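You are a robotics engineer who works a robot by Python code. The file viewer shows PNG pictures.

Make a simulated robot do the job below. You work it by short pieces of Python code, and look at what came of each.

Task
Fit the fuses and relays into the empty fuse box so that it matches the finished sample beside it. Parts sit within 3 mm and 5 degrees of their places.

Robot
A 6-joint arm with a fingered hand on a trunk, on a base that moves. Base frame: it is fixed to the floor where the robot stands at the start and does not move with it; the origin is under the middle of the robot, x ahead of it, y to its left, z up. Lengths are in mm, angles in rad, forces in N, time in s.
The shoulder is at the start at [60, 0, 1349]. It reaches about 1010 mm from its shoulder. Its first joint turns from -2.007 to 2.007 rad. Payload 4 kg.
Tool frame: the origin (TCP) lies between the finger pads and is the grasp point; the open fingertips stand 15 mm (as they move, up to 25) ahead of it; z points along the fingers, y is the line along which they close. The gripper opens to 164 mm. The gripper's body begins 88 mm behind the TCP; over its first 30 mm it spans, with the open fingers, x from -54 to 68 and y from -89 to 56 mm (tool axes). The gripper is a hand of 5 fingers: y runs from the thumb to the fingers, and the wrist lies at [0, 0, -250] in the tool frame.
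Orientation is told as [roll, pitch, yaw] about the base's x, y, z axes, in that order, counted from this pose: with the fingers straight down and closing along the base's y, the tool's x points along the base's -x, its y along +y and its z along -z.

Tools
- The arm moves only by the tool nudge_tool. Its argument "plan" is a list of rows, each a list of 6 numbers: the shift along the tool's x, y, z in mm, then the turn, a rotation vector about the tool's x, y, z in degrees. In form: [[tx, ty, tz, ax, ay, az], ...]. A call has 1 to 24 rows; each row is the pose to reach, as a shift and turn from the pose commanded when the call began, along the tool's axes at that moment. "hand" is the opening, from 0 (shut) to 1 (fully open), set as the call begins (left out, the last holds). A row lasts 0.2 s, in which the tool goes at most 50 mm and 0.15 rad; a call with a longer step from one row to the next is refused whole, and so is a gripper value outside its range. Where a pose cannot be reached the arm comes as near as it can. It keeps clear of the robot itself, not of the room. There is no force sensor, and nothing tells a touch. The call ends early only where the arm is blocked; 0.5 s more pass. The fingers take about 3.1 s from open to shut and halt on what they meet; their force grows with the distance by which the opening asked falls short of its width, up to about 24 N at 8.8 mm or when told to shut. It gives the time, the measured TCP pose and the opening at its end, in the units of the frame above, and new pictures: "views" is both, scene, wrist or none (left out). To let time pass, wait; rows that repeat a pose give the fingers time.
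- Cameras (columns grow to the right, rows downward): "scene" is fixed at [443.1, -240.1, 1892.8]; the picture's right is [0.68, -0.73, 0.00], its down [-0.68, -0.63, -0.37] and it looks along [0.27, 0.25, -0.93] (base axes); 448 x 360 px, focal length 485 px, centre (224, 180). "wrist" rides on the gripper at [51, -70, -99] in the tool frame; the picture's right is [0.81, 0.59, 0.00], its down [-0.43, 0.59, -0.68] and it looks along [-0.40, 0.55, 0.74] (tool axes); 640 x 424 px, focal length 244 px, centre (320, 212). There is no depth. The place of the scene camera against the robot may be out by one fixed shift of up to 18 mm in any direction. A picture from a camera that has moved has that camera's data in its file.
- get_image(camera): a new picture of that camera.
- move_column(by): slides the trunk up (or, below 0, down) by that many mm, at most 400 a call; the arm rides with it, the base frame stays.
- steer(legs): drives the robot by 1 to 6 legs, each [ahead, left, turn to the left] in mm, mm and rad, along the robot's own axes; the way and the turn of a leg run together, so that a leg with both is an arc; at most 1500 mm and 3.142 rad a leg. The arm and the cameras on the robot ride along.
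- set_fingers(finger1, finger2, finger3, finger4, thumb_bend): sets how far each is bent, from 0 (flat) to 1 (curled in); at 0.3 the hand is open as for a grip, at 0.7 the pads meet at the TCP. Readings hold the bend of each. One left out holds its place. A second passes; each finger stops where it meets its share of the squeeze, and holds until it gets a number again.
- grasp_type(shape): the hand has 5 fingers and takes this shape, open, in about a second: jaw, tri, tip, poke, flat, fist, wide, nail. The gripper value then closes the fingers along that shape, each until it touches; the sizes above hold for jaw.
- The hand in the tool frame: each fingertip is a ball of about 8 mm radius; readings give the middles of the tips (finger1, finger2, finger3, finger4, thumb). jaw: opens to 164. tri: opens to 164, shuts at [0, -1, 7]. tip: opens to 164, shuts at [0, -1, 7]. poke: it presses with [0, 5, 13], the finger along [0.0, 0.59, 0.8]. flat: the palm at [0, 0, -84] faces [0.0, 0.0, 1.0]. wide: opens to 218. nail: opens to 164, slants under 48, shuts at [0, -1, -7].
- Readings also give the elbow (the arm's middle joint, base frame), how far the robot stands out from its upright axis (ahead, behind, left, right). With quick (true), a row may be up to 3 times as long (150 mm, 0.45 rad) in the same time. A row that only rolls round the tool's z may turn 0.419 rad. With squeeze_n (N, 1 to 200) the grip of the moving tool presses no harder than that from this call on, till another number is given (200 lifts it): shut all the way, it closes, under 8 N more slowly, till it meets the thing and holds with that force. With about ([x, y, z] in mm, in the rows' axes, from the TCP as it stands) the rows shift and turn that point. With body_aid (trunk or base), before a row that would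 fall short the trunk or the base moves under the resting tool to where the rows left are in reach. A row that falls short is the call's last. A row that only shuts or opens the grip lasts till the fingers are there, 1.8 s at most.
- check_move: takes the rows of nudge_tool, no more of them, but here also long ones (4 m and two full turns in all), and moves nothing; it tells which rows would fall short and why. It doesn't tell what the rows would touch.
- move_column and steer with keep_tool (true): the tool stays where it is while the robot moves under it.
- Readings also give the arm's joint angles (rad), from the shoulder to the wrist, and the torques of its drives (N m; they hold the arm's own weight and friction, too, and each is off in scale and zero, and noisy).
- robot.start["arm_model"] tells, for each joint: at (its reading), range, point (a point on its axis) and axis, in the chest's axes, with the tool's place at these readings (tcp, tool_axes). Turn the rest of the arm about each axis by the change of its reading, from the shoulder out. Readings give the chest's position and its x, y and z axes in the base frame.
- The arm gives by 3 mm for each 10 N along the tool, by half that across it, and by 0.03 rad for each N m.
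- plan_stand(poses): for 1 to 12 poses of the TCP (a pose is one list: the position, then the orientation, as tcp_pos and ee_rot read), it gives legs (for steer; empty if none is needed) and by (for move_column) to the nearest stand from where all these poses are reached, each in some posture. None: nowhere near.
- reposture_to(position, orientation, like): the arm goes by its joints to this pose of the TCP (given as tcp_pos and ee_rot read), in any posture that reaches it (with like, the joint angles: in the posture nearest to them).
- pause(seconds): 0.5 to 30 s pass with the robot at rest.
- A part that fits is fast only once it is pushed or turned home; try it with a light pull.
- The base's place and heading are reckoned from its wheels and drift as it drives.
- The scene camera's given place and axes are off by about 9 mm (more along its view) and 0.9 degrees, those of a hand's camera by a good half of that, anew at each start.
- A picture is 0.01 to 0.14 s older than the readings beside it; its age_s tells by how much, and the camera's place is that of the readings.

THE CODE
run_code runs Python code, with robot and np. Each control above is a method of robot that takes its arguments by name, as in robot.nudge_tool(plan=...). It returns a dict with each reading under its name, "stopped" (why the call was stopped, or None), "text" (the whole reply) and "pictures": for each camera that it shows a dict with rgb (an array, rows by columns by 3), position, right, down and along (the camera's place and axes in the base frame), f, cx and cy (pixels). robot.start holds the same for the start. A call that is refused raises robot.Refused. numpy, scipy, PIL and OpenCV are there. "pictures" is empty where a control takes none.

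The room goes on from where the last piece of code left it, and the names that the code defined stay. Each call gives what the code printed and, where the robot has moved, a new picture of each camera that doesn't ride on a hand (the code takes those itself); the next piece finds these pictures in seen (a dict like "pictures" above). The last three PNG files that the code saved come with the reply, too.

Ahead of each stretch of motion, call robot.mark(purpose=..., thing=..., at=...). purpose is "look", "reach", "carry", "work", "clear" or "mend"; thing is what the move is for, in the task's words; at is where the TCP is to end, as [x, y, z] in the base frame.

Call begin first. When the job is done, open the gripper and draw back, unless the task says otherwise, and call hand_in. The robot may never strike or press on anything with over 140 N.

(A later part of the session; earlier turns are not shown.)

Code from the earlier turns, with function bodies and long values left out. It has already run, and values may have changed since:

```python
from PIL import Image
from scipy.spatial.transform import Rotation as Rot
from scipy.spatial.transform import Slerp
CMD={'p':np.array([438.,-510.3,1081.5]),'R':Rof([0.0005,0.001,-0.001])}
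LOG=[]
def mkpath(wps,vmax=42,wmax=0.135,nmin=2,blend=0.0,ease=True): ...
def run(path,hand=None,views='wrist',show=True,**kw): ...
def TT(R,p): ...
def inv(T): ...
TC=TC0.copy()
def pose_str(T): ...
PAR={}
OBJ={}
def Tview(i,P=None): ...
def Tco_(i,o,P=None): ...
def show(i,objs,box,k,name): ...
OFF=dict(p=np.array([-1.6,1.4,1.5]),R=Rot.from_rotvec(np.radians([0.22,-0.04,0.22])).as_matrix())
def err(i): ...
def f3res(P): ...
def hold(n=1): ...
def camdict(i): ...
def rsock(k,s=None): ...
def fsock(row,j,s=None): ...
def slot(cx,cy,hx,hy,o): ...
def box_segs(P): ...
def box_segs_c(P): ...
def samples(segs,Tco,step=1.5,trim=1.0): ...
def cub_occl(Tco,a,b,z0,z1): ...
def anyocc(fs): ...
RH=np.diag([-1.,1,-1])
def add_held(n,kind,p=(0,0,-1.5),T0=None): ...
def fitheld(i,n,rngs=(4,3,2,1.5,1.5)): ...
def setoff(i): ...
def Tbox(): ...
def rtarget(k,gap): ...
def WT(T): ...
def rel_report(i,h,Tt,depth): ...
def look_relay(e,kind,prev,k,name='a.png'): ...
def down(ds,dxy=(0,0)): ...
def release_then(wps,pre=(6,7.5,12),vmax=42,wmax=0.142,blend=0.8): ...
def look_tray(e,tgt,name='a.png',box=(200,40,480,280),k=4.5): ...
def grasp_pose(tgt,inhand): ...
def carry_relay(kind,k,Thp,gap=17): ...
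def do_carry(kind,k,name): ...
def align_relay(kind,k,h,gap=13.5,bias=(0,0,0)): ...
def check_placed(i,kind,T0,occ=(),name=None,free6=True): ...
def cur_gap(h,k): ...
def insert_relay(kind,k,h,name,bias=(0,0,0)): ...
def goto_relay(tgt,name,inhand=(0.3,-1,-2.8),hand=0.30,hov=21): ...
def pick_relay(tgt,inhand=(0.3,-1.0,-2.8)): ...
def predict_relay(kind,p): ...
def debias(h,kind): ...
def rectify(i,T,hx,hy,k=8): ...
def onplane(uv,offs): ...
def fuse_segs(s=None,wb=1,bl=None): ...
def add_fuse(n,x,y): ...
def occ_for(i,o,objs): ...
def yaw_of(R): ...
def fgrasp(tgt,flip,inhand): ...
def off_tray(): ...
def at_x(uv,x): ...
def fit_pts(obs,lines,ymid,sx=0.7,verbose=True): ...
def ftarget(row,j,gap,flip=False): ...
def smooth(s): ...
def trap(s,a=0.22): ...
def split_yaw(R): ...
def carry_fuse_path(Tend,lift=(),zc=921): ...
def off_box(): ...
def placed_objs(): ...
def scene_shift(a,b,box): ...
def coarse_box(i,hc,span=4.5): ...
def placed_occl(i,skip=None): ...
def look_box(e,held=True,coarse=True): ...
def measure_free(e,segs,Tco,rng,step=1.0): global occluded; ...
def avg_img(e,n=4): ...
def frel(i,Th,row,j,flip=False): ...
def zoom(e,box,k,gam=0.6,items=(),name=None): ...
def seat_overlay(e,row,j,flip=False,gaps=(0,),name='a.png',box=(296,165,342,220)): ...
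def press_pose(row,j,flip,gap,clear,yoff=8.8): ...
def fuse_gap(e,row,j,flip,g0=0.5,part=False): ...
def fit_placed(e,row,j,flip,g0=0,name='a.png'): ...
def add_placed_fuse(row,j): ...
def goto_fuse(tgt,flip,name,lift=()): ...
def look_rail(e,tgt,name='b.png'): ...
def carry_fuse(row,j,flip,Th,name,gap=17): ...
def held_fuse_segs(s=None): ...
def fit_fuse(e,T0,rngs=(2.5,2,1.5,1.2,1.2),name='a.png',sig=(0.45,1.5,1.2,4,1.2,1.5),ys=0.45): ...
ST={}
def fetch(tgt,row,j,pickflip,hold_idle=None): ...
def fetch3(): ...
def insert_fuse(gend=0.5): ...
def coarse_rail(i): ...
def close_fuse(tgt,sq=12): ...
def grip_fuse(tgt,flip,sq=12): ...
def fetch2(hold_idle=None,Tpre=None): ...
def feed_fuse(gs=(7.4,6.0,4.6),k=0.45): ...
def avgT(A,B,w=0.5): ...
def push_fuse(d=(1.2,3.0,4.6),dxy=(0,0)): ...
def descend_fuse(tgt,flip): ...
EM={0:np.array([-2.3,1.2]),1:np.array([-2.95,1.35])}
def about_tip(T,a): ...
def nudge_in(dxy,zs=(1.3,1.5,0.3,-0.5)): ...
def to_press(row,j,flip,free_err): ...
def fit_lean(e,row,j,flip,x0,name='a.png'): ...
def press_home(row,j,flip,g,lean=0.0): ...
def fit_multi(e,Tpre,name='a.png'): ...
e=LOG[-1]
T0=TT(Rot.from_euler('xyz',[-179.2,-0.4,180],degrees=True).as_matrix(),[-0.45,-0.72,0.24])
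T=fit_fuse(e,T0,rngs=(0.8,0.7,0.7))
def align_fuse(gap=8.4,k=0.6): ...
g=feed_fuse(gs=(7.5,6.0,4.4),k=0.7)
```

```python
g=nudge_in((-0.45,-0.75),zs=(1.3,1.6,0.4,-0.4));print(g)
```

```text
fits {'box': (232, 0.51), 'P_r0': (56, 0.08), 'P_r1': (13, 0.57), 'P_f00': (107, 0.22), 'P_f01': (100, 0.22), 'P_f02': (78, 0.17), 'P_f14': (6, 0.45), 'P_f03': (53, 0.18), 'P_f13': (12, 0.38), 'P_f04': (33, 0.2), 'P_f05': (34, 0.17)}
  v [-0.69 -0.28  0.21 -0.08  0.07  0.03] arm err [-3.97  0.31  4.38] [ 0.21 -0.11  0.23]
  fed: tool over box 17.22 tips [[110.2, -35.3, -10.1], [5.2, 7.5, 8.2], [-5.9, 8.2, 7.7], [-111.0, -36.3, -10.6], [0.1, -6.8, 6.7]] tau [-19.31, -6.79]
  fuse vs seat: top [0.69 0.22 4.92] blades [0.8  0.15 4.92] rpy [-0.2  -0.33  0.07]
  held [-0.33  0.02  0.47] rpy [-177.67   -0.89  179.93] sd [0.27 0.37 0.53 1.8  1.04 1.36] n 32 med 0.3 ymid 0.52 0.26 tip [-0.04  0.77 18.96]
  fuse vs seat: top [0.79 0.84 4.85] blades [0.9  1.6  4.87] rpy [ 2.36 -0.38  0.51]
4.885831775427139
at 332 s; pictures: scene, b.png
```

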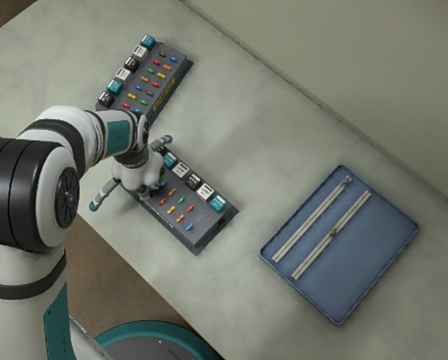

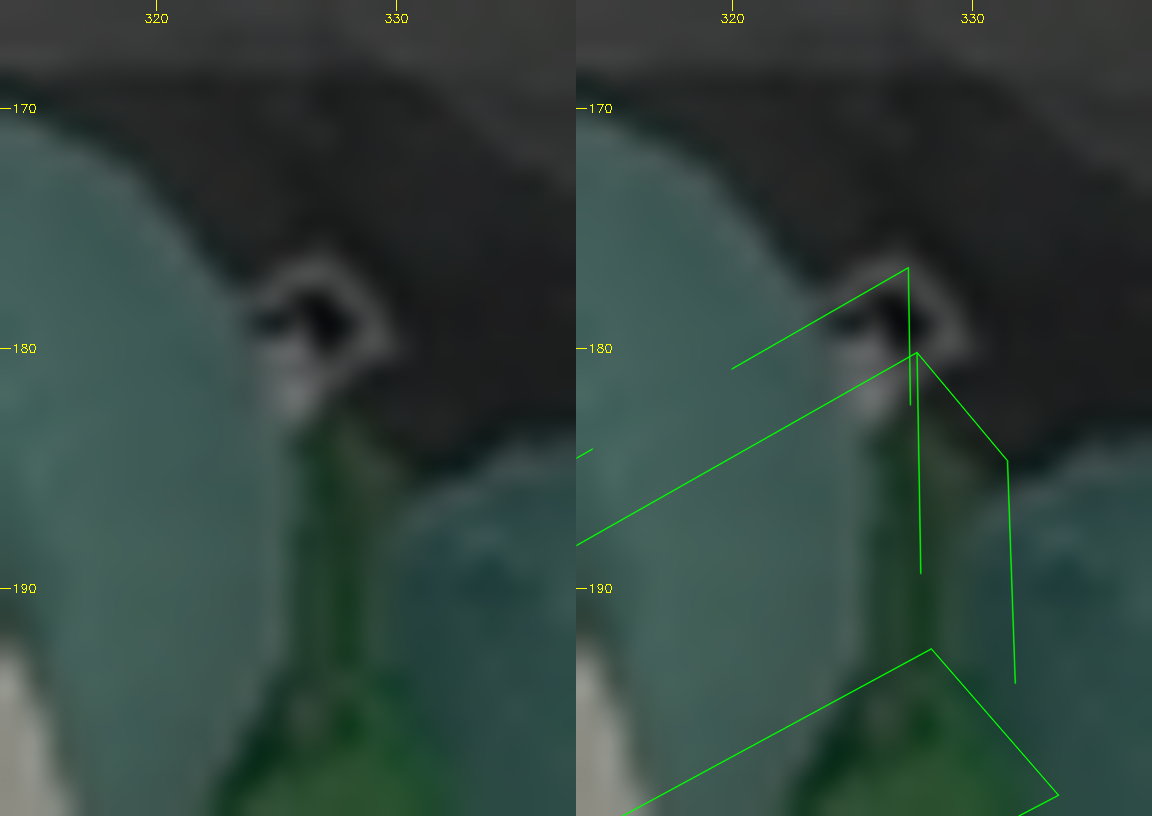

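```python
g=push_fuse(d=(1.2,3.0,4.7),dxy=(0.0,0.0));print(g)
```

```text
fits {'box': (201, 0.53), 'P_r0': (61, 0.09), 'P_r1': (8, 0.63), 'P_f00': (112, 0.16), 'P_f01': (100, 0.23), 'P_f02': (76, 0.15), 'P_f14': (11, 0.35), 'P_f03': (49, 0.23), 'P_f13': (15, 0.34), 'P_f04': (31, 0.21), 'P_f05': (34, 0.19)}
  v [ 0.46 -0.33 -0.11 -0.09  0.09  0.06] arm err [-3.63  0.86  7.02] [ 0.21 -0.17  0.2 ]
  pushed: tool over box 15.16 tips [[110.2, -35.3, -10.1], [5.2, 7.5, 8.2], [-5.9, 8.2, 7.7], [-111.0, -36.3, -10.6], [0.1, -6.6, 5.3]] tau [-14.63, -5.93]
  held [-0.63  0.14  0.57] rpy [-179.7    -0.3   179.54] sd [0.27 0.35 0.5  1.73 1.01 1.39] n 28 med 0.21 ymid 0.62 0.45 tip [-0.53  0.24 19.06]
  fuse vs seat: top [0.75 0.41 2.7 ] blades [1.04 0.51 2.71] rpy [ 0.32 -0.91  0.88]
2.7038800633333357
at 333 s; pictures: scene, c.png
```

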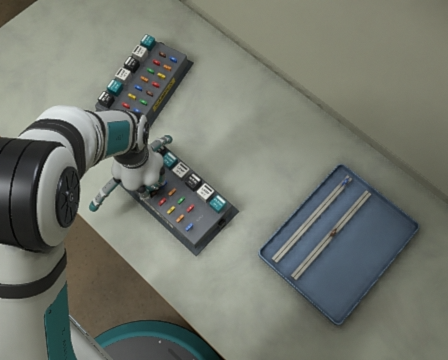

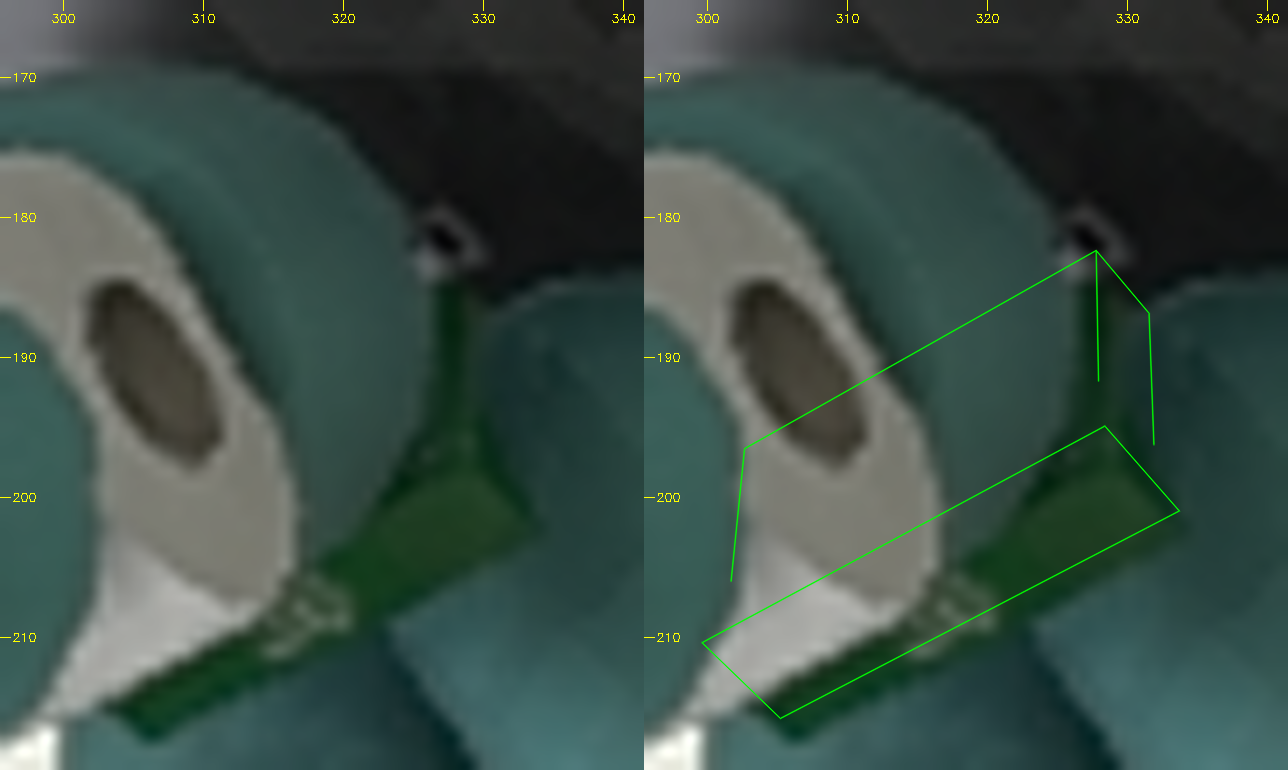

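```python
e=LOG[-1];T=fit_fuse(e,TT(RH,[-0.4,0.6,-1.9]),rngs=(1.2,0.9,0.8));frel(e['i'],T,1,1,True)
b=(314,170,340,206);C=inv(Tview(e['i'])@TC)@ftarget(1,1,5.5,True)
Image.fromarray(np.hstack([zoom(e,b,22,.5),zoom(e,b,22,.5,[(fuse_segs(bl=PAR['bl']),C,(0,255,0)),(OBJ['box']['segs'](PAR),Tco_(e['i'],'box'),(255,0,0))])])).save('b.png')
```

```text
held [-0.72  0.76 -1.85] rpy [177.86   0.4  179.86] sd [0.25 0.36 0.52 1.91 0.89 1.36] n 29 med 0.22 ymid 0.62 0.18 tip [-0.85  0.07 16.64]
  fuse vs seat: top [0.79 1.03 5.12] blades [1.31 0.35 5.14] rpy [-2.12 -1.61  0.56]
at 333 s; pictures: a.png, b.png
```

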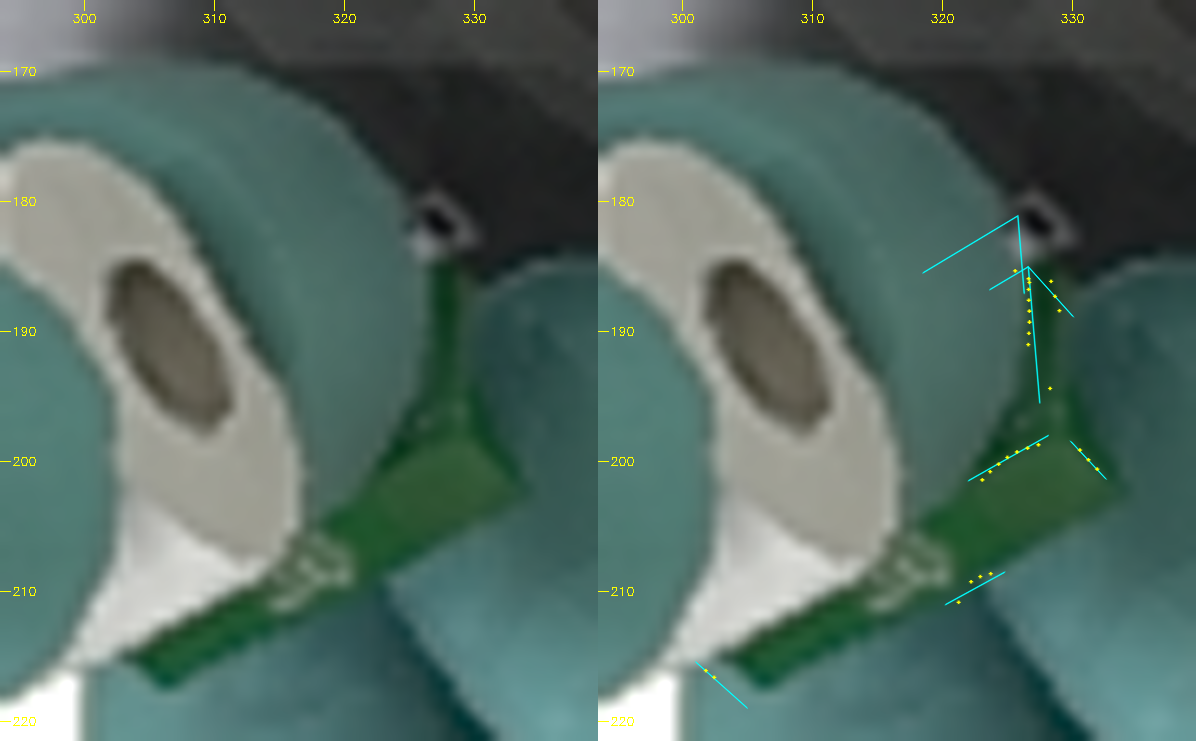

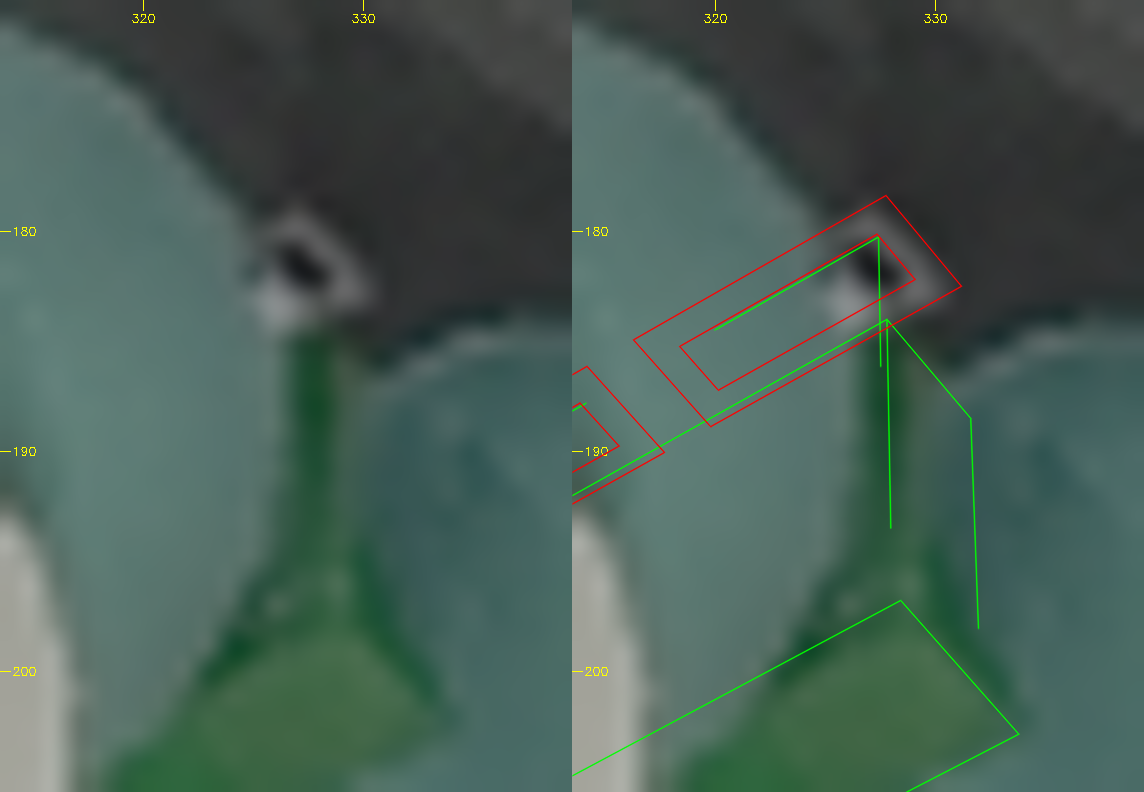

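```python
robot.mark(purpose='work',thing='green fuse',at=[617,156,888])
u=CMD['R'][:,1].copy();u[2]=0;u*=1.2/np.linalg.norm(u);p0=CMD['p'].copy();R0_=CMD['R'].copy()
e=run([(p0+0.5*u+[0,0,2.5],R0_),(p0+u+[0,0,4.2],R0_),(p0+u+[0,0,7],R0_),(p0+u+[0,0,8.4],R0_)],hand=0.065,show=False);look_box(e);i=e['i']
print(Tview(i)[2,3]-PAR['box'][2],e['r']['fingertips'],e['r']['gripper_width'])
x=fit_lean(e,1,1,True,[0,0,5.3,0,0,0])
print(pose_str(inv(Tview(i))@ftarget(1,1,x[2],True)))
```

```text
fits {'box': (232, 0.43), 'P_r0': (55, 0.09), 'P_r1': (21, 0.36), 'P_f00': (109, 0.18), 'P_f01': (99, 0.24), 'P_f15': (13, 0.46), 'P_f02': (68, 0.22), 'P_f14': (20, 0.2), 'P_f03': (47, 0.2), 'P_f13': (19, 0.25), 'P_f04': (25, 0.21), 'P_f05': (22, 0.16)}
  v [ 0.33 -0.79  0.17 -0.09  0.13  0.02] arm err [-3.28  1.56  3.37] [ 0.13 -0.07  0.18]
19.90457386793014 [[110.5, -36.0, -9.1], [10.2, 12.4, 6.4], [-8.5, 12.5, 6.7], [-111.9, -36.0, -11.0], [0.3, -12.1, 5.6]] 11.5
  lean fit [ 0.01  0.05  4.49 -2.06  1.86  0.08] top [0.54 0.64 4.47] sd [0.27 0.26 0.45 1.17 0.83 0.83] 70 18.2
[-0.15 -0.77  3.52] rpy [ 179.89   -1.31 -179.61]
at 334 s; pictures: scene, a.png
```

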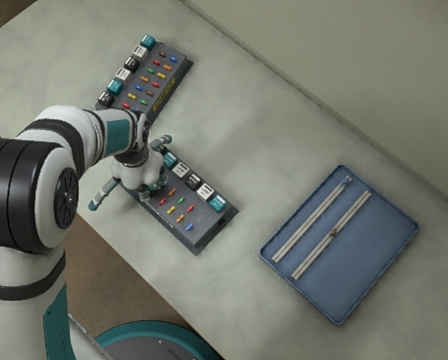

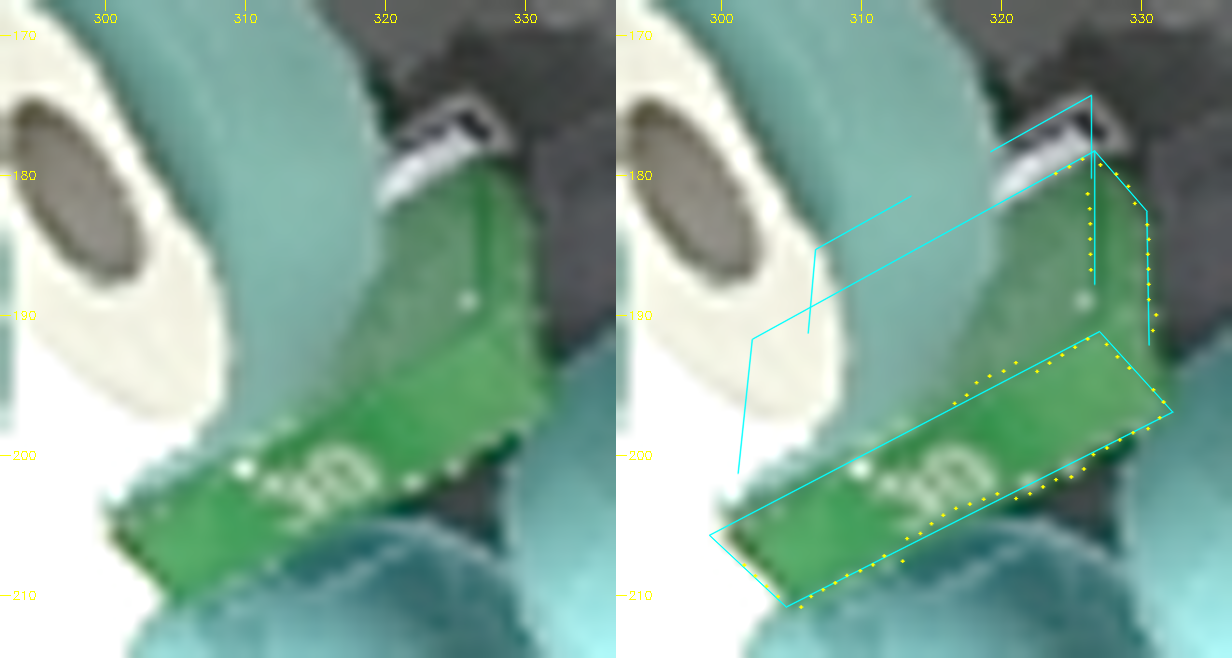

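```python
def up_to_press(row,j,flip):
    setoff(LOG[-1]['i']);pt,Rt=WT(press_pose(row,j,flip,4.3,2.6,10.5));p0,R_0=CMD['p'].copy(),CMD['R'].copy()
    sl=Slerp([0,1],Rot.from_matrix([R_0,Rt]));H=pt[2]-p0[2]
    path=[(p0+[0,0,0.45*H],R_0),(p0+[0,0,H-0.5],sl([0.4]).as_matrix()[0]),(np.r_[(p0+(pt-p0)*0.55)[:2],pt[2]+0.5],Rt),(pt,Rt)]
    e=run(path,show=False);look_box(e);print('  bend',e['r']['bend'],e['r']['fingertips'][1:3])
    print('  seat in tool',pose_str(inv(Tview(e['i']))@ftarget(row,j,0,flip)))
    return fit_placed(e,row,j,flip,4.5)
x=up_to_press(1,1,True)
```

```text
fits {'box': (243, 0.47), 'P_r0': (81, 0.16), 'P_r1': (22, 0.28), 'P_f00': (88, 0.17), 'P_f01': (79, 0.18), 'P_f02': (73, 0.24), 'P_f03': (59, 0.13), 'P_f04': (39, 0.16), 'P_f05': (31, 0.18)}
  v [ 0.71  0.62 -0.1  -0.07  0.09  0.09] arm err [-3.34  1.59  2.79] [-0.12  0.11  0.04]
  bend [0.0, 0.68, 0.68, 0.0, 0.67] [[8.1, 10.1, 5.2], [-8.0, 9.6, 6.3]]
  seat in tool [ 0.14 10.44 20.87] rpy [179.75  -0.17 179.87]
  placed: base [0.   0.06 5.2 ] rot [-0.77 -0.26  0.04] top [-0.05  0.22  5.19] sd [0.24 0.24 0.49 5.9  2.47 1.58] 25
at 335 s; pictures: scene, a.png
```

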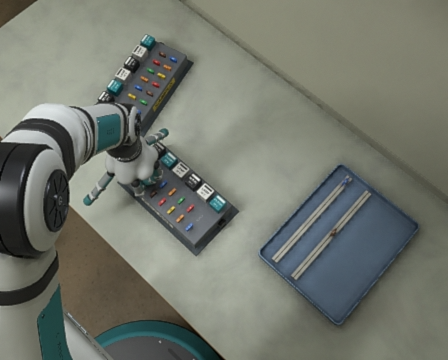

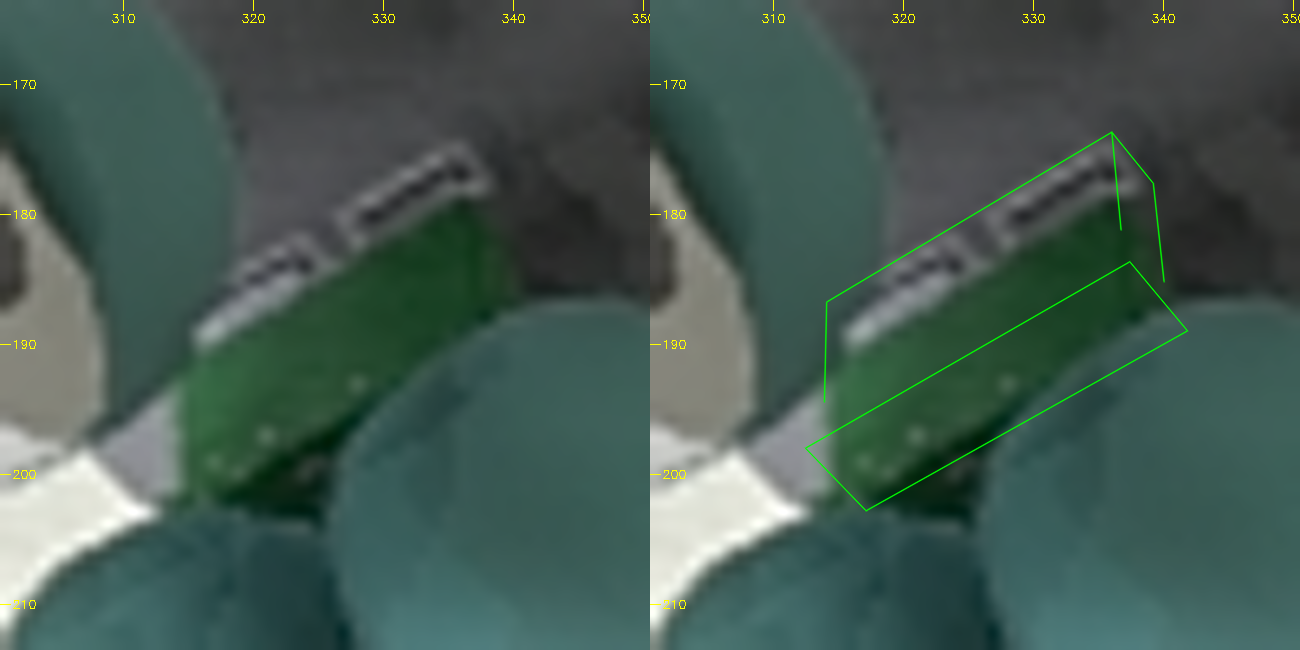

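```python
press_home(1,1,True,5,lean=1.2)
```

```text
fits {'box': (213, 0.52), 'P_r0': (80, 0.12), 'P_r1': (16, 0.3), 'P_f00': (94, 0.2), 'P_f01': (83, 0.16), 'P_f02': (75, 0.24), 'P_f03': (53, 0.19), 'P_f04': (31, 0.21), 'P_f05': (27, 0.17)}
  v [ 0.96 -1.63  0.41 -0.09  0.06  0.02] arm err [-2.74  1.52  9.18] [-0.17 -0.21 -0.15]
  pressed: tool over box 25.19 tips [[6.9, 9.6, 5.9], [-8.4, 9.0, 6.8]] tau [-13.64, -3.5] gap [ 0.02 -0.   -0.39]
at 337 s; pictures: scene, b.png
```

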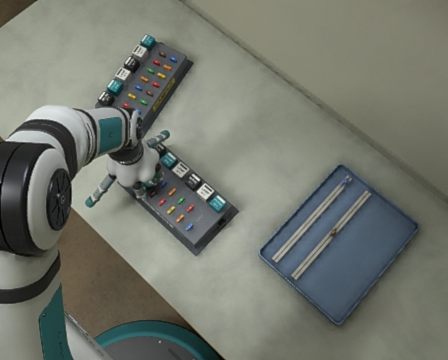

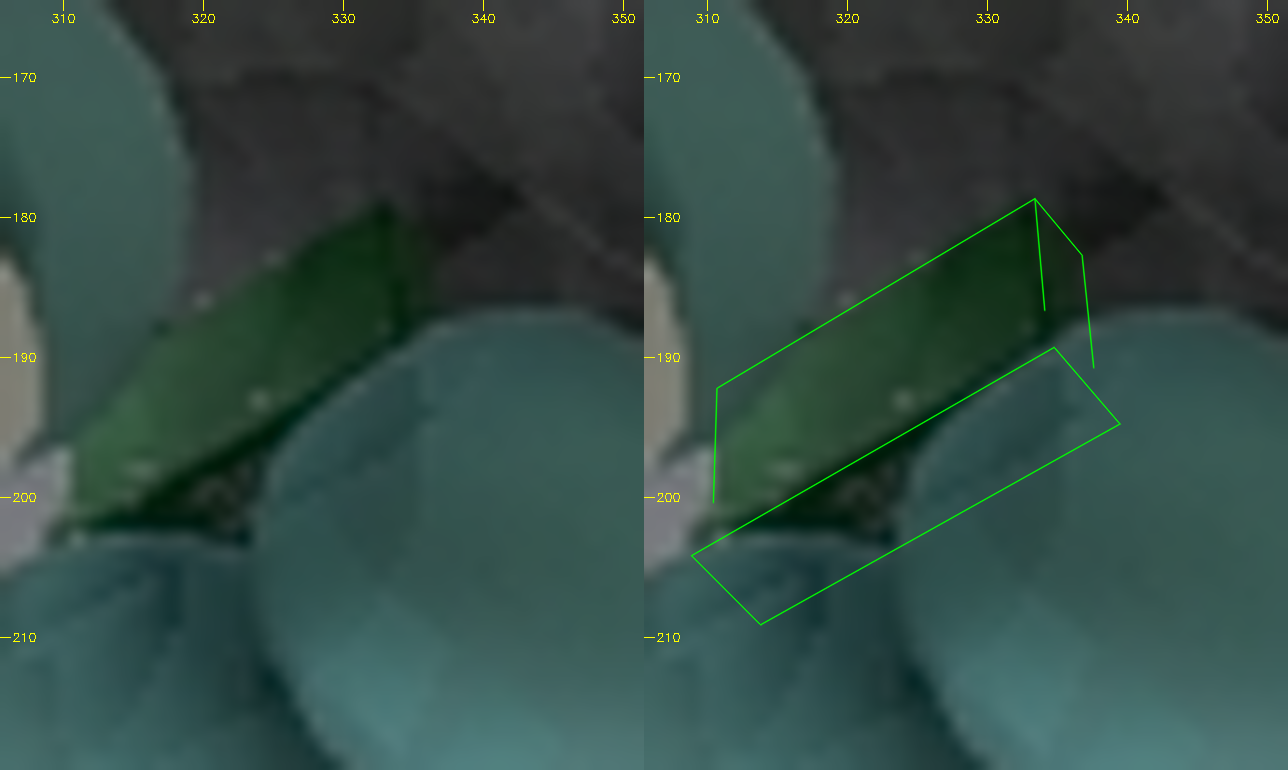

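```python
add_placed_fuse(1,1)
ok=fetch('f2_3',0,6,True);print(ok)
```

```text
#167 cmd [ 829.78 -221.19  866.45]
t 340.7 stop None tcp [827.1, -221.1, 868.9] rot [-0.003, 0.002, 3.129] w 18.3
  tips [[113.0, -36.3, -11.1], [9.8, 14.0, 6.9], [-9.5, 14.2, 7.3], [-111.9, -37.9, -9.8], [-0.5, -17.5, 5.9]] bend [0.0, 0.65, 0.65, 0.0, 0.65]
  q [0.134, 0.895, 0.0, 1.524, 0.007, 0.719, 1.445] tau [0.88, -25.13, -1.69, -7.85, 0.19, 0.04, 0.02] chest [176.5, -140.9, 1208.3] base [173.7, -143.3, 0.002]
17
  fits {'f2_3': (50, 0.27), 'r1': (162, 0.04), 'r2': (146, 0.06)}
  v [-0.08  0.09  0.01 -0.01  0.02 -0.16] arm err [-1.    0.79  3.72] [0.26 0.07 0.04]
  target in tool [-1.18  0.67 20.42] rpy [179.79   0.02  -0.16]
  fits {'f2_3': (84, 0.25), 'r1': (159, 0.04), 'r2': (143, 0.09)}
  v [ 1.14 -0.36  0.69  0.02 -0.01 -0.13] arm err [-1.46  0.93  2.49] [0.44 0.09 0.39]
  target in tool [0.27 0.06 1.17] rpy [179.81   0.02   0.36]
  tips [[103.1, -34.4, -2.6], [5.4, 7.8, 6.6], [-6.4, 9.2, 7.0], [-99.4, -33.5, 0.7], [-0.5, -7.5, 5.1]]
  held [ 0.61  1.51 -0.62] rpy [ 171.43   -0.22 -179.59] sd [0.23 0.31 0.43 1.87 0.91 1.3 ] n 37 med 0.22 ymid 0.5 0.07 tip [ 0.71 -1.24 17.67]
#170 cmd [650.35  14.09 888.39]
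t 348.6 stop None tcp [648.1, 16.9, 891.7] rot [0.016, 0.001, -0.017] w 2.5
  tips [[100.3, -31.9, -0.1], [6.4, 6.8, 6.4], [-5.4, 6.9, 6.0], [-95.3, -31.4, 2.7], [-0.1, -7.9, 5.5]] bend [0.17, 0.7, 0.7, 0.21, 0.69]
  q [-0.353, 0.564, 0.0, 2.11, 0.038, 0.461, -1.234] tau [0.71, -18.7, -2.1, -5.67, 0.03, 0.02, 0.07] chest [175.2, -139.5, 1208.0] base [173.7, -143.3, 0.002]
  fits {'box': (84, 0.32), 'P_r0': (18, 0.28), 'P_r1': (20, 0.41), 'P_r2': (10, 0.1), 'P_r4': (39, 0.19), 'P_f16': (87, 0.14), 'P_f15': (79, 0.19), 'P_f14': (65, 0.19), 'P_f13': (43, 0.27), 'P_f12': (16, 0.1)}
  v [-0.58 -0.68 -0.81  0.06  0.01 -0.07] arm err [-2.18  2.08  4.19] [-0.03  0.04 -0.04]
  held [ 0.26 -0.58 -0.15] rpy [-179.57    0.22 -179.41] sd [0.26 0.33 0.49 1.4  0.97 1.3 ] n 37 med 0.14 ymid -0.53 0.01 tip [ 0.19 -0.44 18.35]
  fuse vs seat: top [ 0.66 -0.8  12.59] blades [ 0.72 -0.37 12.59] rpy [ 1.34 -0.17 -0.88]
True
at 349 s; pictures: scene, b.png, c.png, a.png
```

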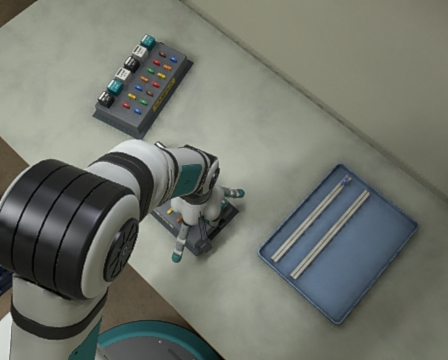

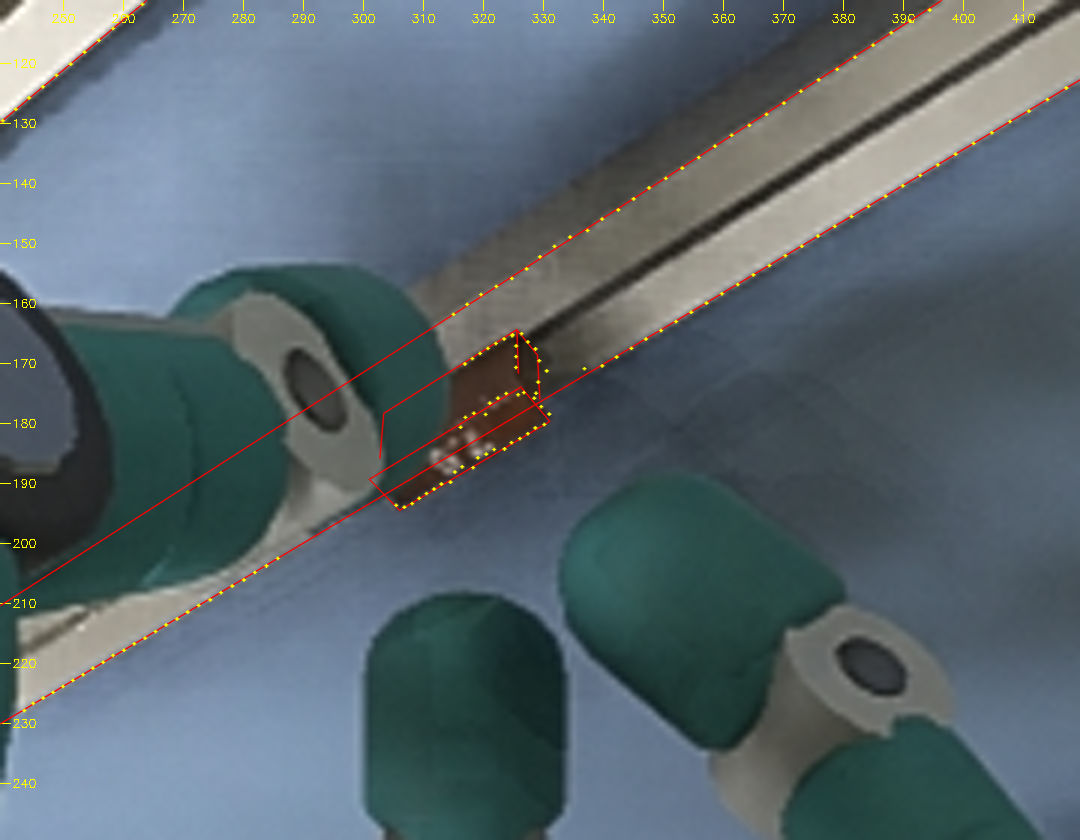

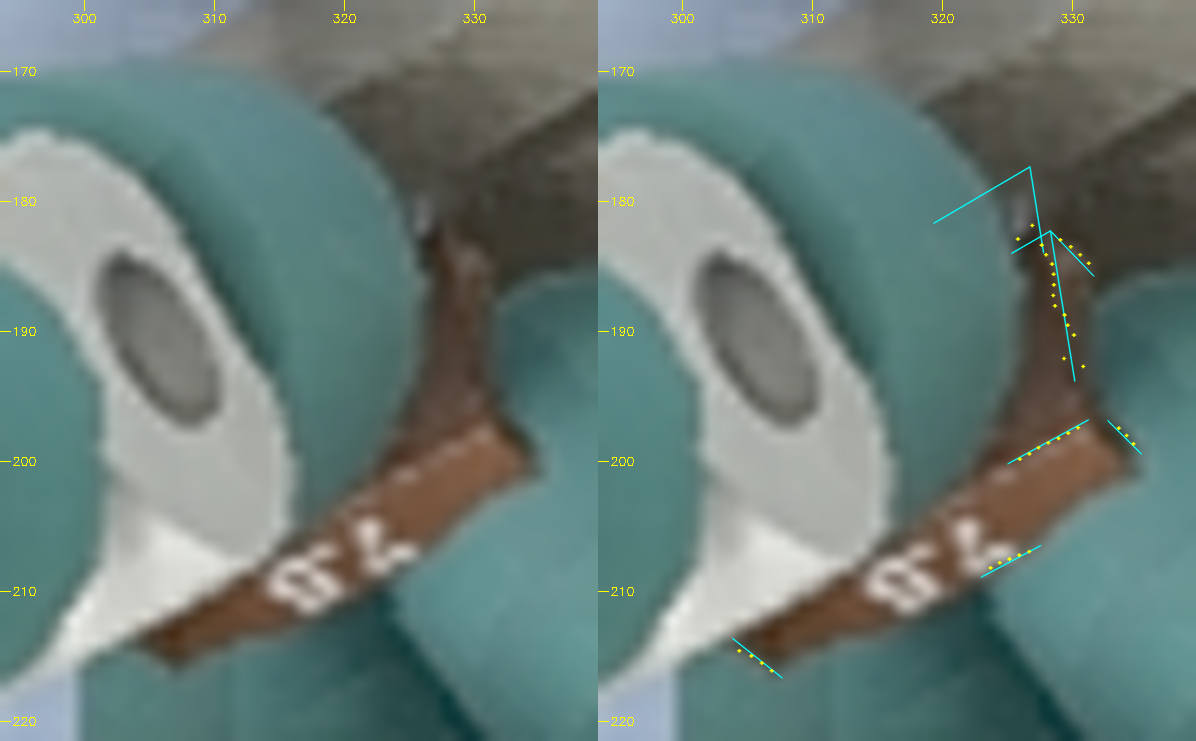

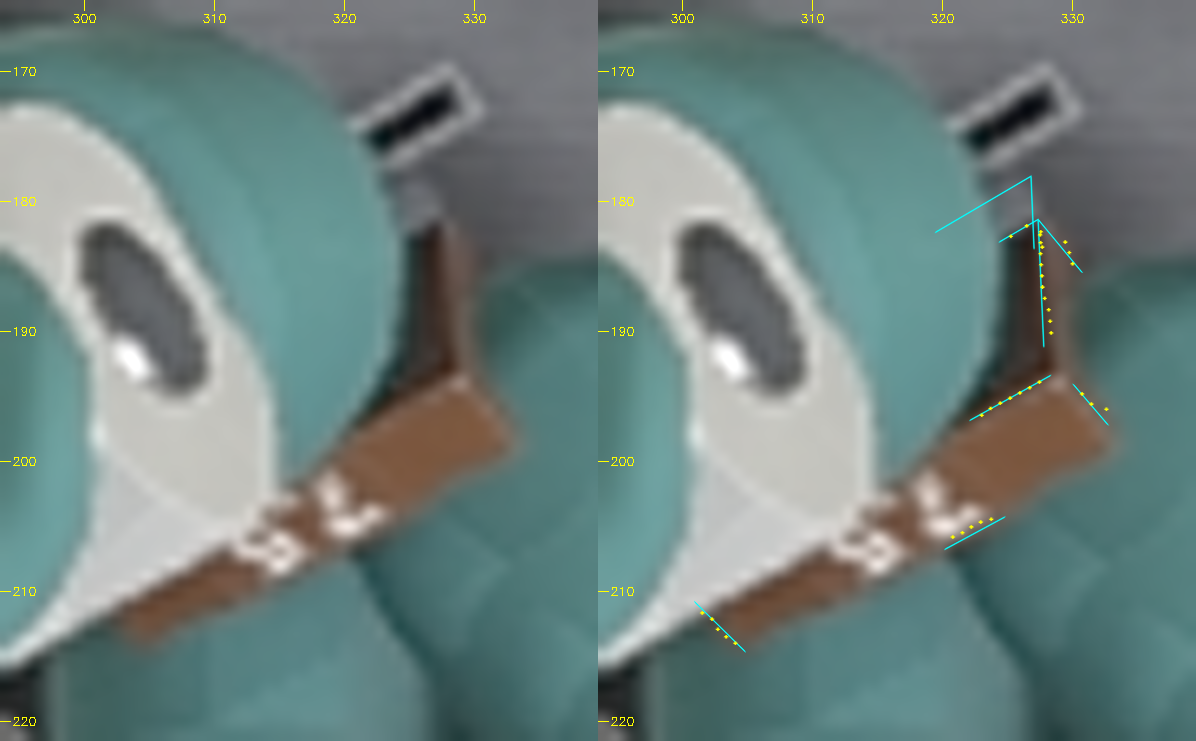

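```python
ST['Th']=TT(Rot.from_euler('xyz',[179.5,0,180],degrees=True).as_matrix(),[0.45,-0.45,-0.15]);EM[0]=np.array([-2.4,1.5])
align_fuse()
```

```text
fits {'box': (88, 0.28), 'P_r0': (18, 0.18), 'P_r1': (20, 0.34), 'P_r2': (7, 0.19), 'P_r4': (40, 0.18), 'P_f16': (90, 0.17), 'P_f15': (80, 0.15), 'P_f14': (57, 0.19), 'P_f13': (36, 0.37), 'P_f04': (6, 0.33), 'P_f12': (8, 0.05)}
  v [-0.39  0.08  0.25  0.06  0.02 -0.06] arm err [-2.09  1.14  3.91] [-0.09 -0.1   0.32]
  fuse vs seat: top [ 0.19 -0.7   8.83] blades [ 0.23 -0.72  8.83] rpy [-0.05 -0.13  0.35]
  held [ 0.4  -0.75 -0.31] rpy [-179.58   -0.26 -179.39] sd [0.24 0.34 0.5  1.42 0.89 1.27] n 37 med 0.15 ymid -0.53 0.18 tip [ 0.48 -0.62 18.19]
  fuse vs seat: top [ 0.24 -1.01  8.99] blades [ 0.2  -0.73  8.99] rpy [ 0.87  0.13 -0.25]
[[100.3, -31.9, -0.1], [6.4, 6.8, 6.4], [-5.4, 6.9, 6.0], [-95.3, -31.4, 2.7], [-0.1, -7.9, 5.5]]
at 350 s; pictures: scene, a.png, b.png
```

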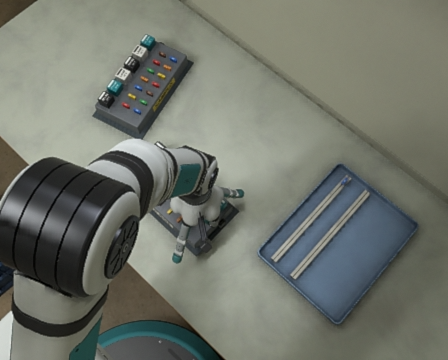

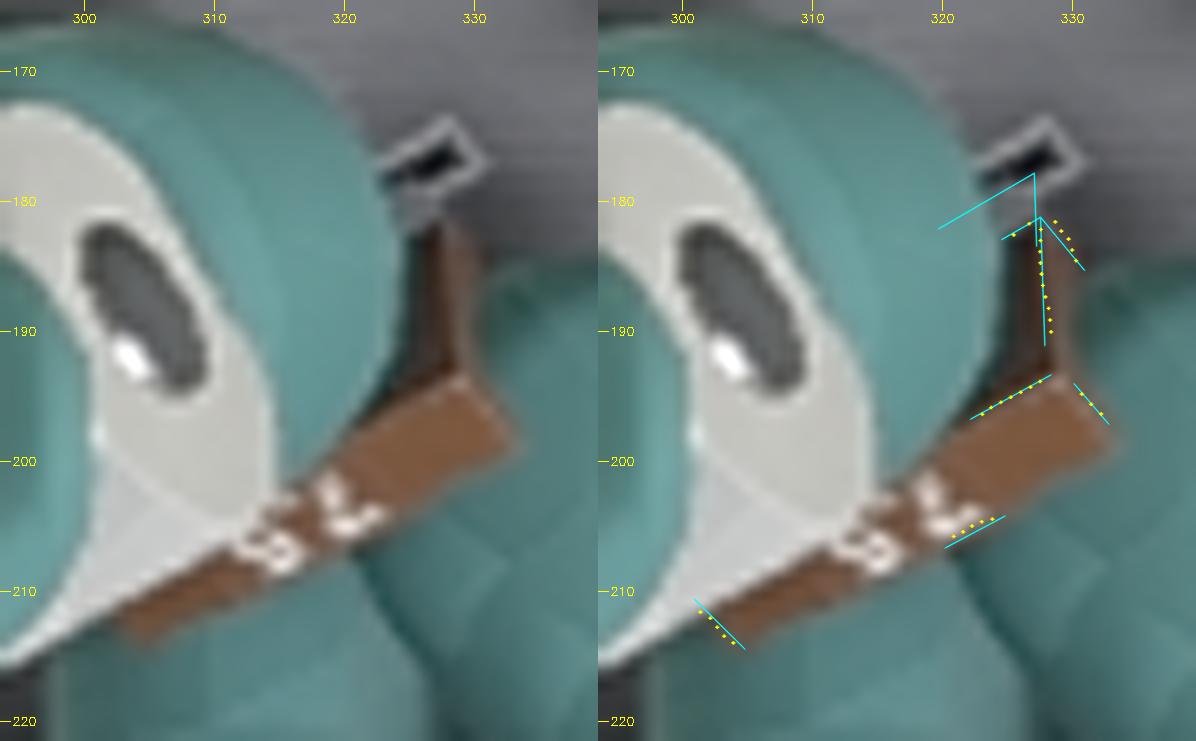

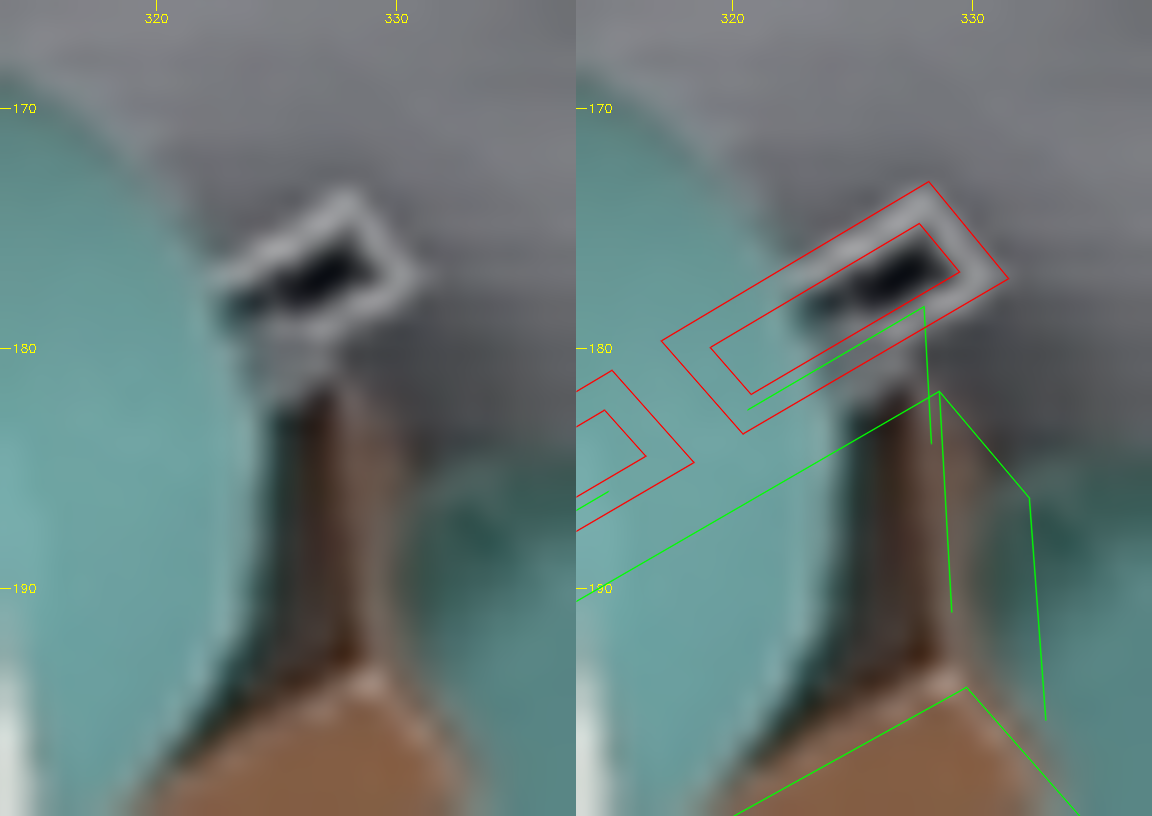

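```python
ST['Th']=avgT(ST['Th'],ST['Th2'],0.4)
g=feed_fuse(gs=(7.5,6.0,4.3),k=0.55);print(g)
```

```text
fits {'box': (90, 0.22), 'P_r0': (18, 0.3), 'P_r1': (20, 0.36), 'P_r2': (8, 0.19), 'P_r4': (40, 0.16), 'P_f16': (92, 0.2), 'P_f15': (83, 0.18), 'P_f14': (55, 0.19), 'P_f13': (34, 0.38), 'P_f04': (8, 0.39), 'P_f12': (6, 0.07)}
  v [-1.07  0.37 -1.18  0.1   0.04 -0.07] arm err [-1.65  1.24  4.71] [ 0.26 -0.22  0.43]
  fed: tool over box 16.79 tips [[100.3, -31.9, -0.1], [5.9, 7.3, 5.7], [-6.2, 6.3, 6.5], [-95.3, -31.4, 2.7], [-0.1, -7.9, 5.5]] tau [-17.7, -5.84] [-16.84, -4.53]
  fuse vs seat: top [ 0.58 -0.06  5.1 ] blades [0.62 0.05 5.1 ] rpy [ 0.35 -0.12  0.11]
  held [ 0.37 -0.77 -0.02] rpy [-179.07   -0.35 -179.21] sd [0.24 0.37 0.56 1.72 0.9  1.24] n 34 med 0.19 ymid -0.55 0.12 tip [ 0.48 -0.47 18.48]
  fuse vs seat: top [ 0.64 -0.26  4.9 ] blades [0.6 0.2 4.9] rpy [ 1.41  0.13 -0.43]
4.996569273084086
at 350 s; pictures: scene, b.png
```

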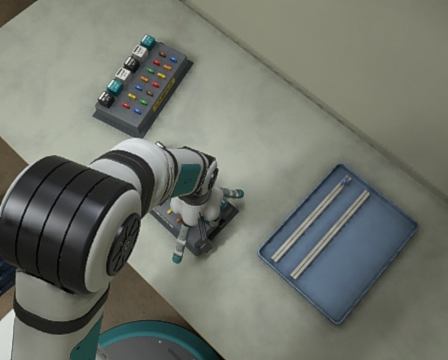

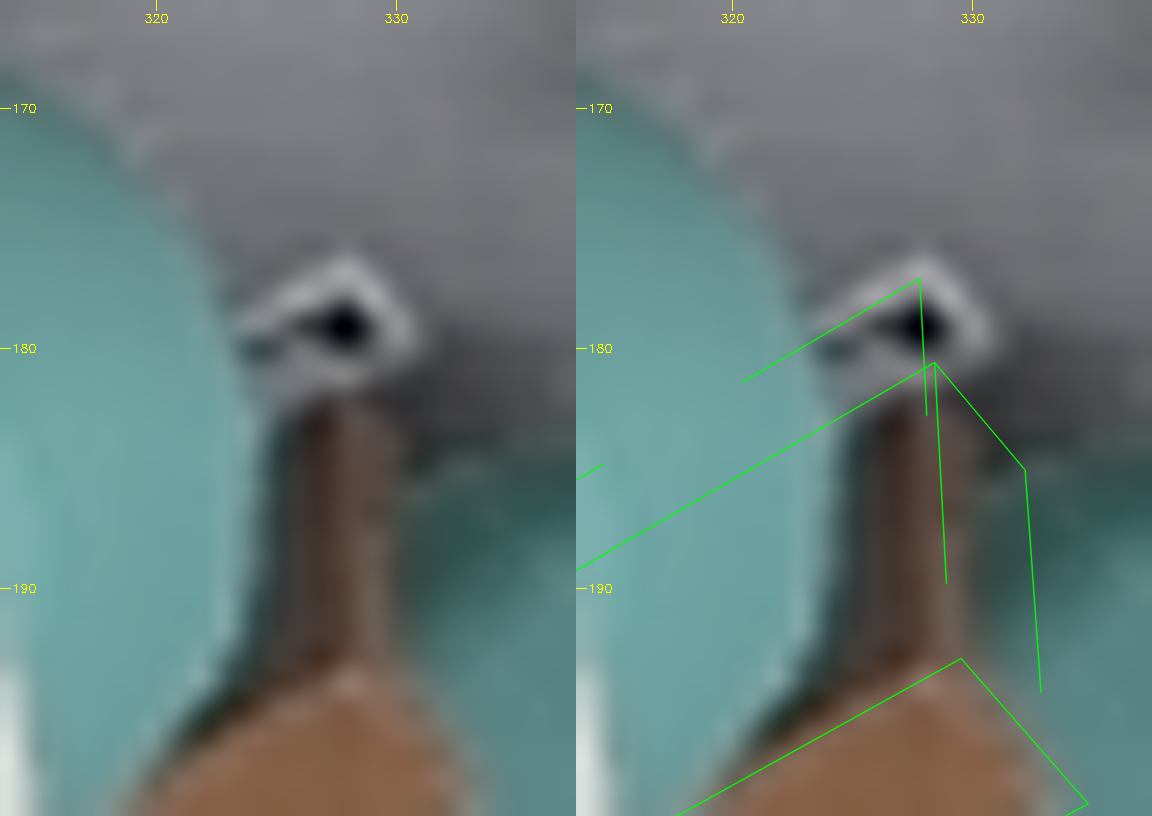

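```python
g=push_fuse(d=(1.2,3.0,4.8),dxy=(-0.5,-0.1));print(g)
```

```text
fits {'box': (75, 0.36), 'P_r0': (18, 0.22), 'P_r1': (20, 0.31), 'P_r2': (7, 0.07), 'P_r4': (40, 0.19), 'P_f16': (88, 0.19), 'P_f15': (79, 0.18), 'P_f14': (51, 0.16), 'P_f03': (10, 0.16), 'P_f13': (31, 0.37), 'P_f04': (11, 0.19)}
  v [ 0.12  0.92 -0.06  0.05  0.06 -0.07] arm err [-1.77  1.4   6.38] [ 0.24 -0.29  0.43]
  pushed: tool over box 13.67 tips [[100.3, -31.9, -0.1], [4.6, 6.0, 6.4], [-6.2, 5.6, 5.3], [-100.0, -32.1, -0.1], [-0.1, -7.9, 5.5]] tau [-14.66, -5.0]
  held [ 0.4  -0.95 -1.15] rpy [ 178.62   -0.08 -179.39] sd [0.24 0.35 0.51 1.51 0.88 1.24] n 35 med 0.18 ymid -1.05 0.09 tip [ 0.43 -1.39 17.34]
  fuse vs seat: top [-0.01 -0.39  2.91] blades [ 0.06 -0.69  2.91] rpy [-0.92 -0.22 -0.25]
2.9086118722412655
at 351 s; pictures: scene, c.png
```

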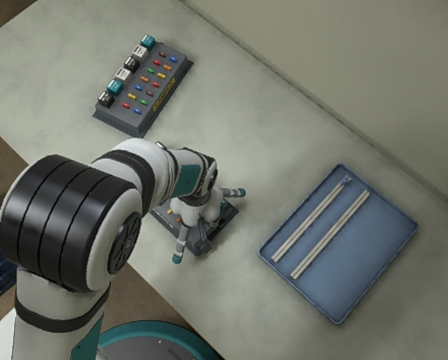

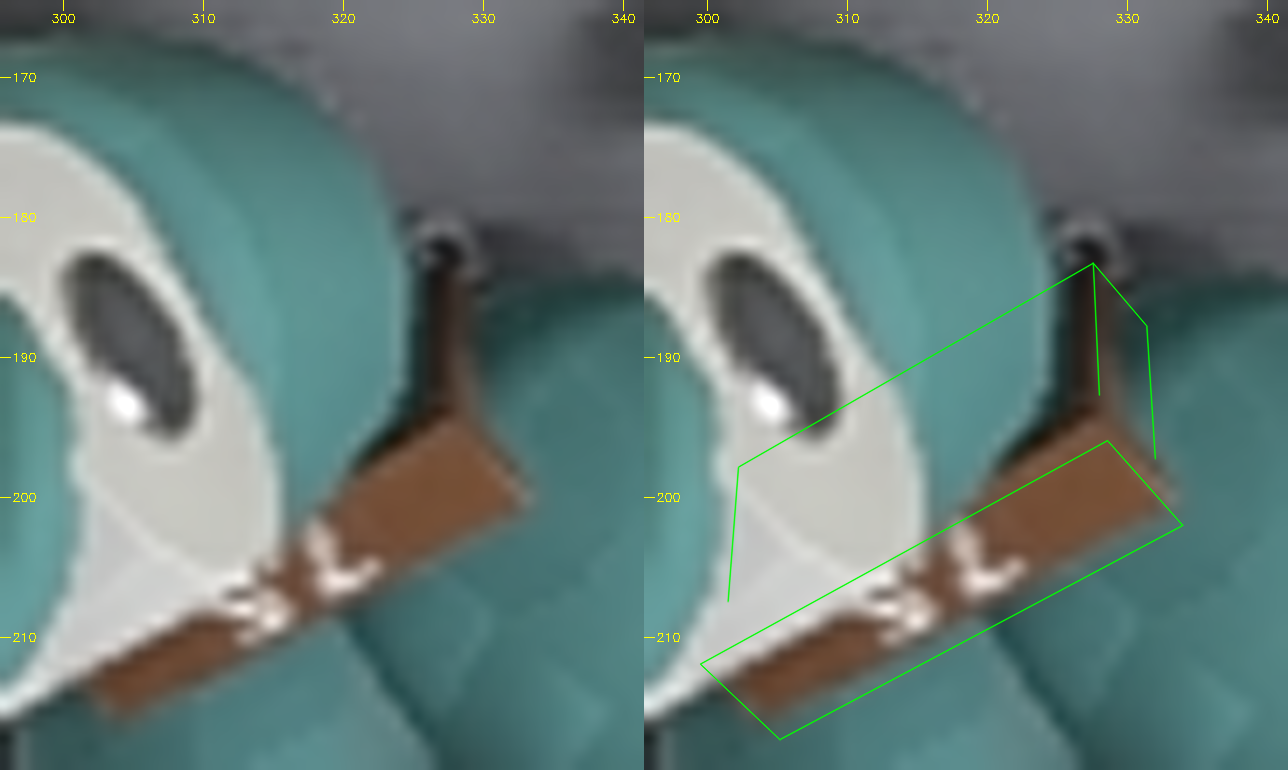

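```python
x=to_press(0,6,False,(ST['free'][0]+[0,0,-0.4],ST['free'][1]))
```

```text
centring [-0.   -0.35 -0.  ]
  fits {'box': (88, 0.55), 'P_r0': (18, 0.31), 'P_r1': (20, 0.46), 'P_r2': (19, 0.22), 'P_r4': (36, 0.19), 'P_r5': (21, 0.1), 'P_f16': (79, 0.15), 'P_f15': (73, 0.18), 'P_f14': (59, 0.21), 'P_f13': (38, 0.34), 'P_f12': (24, 0.24)}
  v [ 1.03  0.08 -0.63  0.07  0.   -0.04] arm err [-2.11  1.5   3.55] [ 0.35 -0.11  0.15]
  bend [0.11, 0.67, 0.68, 0.1, 0.67] [[8.1, 10.8, 7.4], [-8.0, 10.4, 7.2]]
  seat in tool [ 0.15 10.13 21.22] rpy [179.56  -0.01 179.83]
  placed: base [ 0.06 -0.    2.18] rot [-2.07 -0.73 -0.02] top [-0.1   0.43  2.17] sd [0.21 0.23 0.55 1.63 2.22 1.44] 31
at 353 s; pictures: scene, a.png
```

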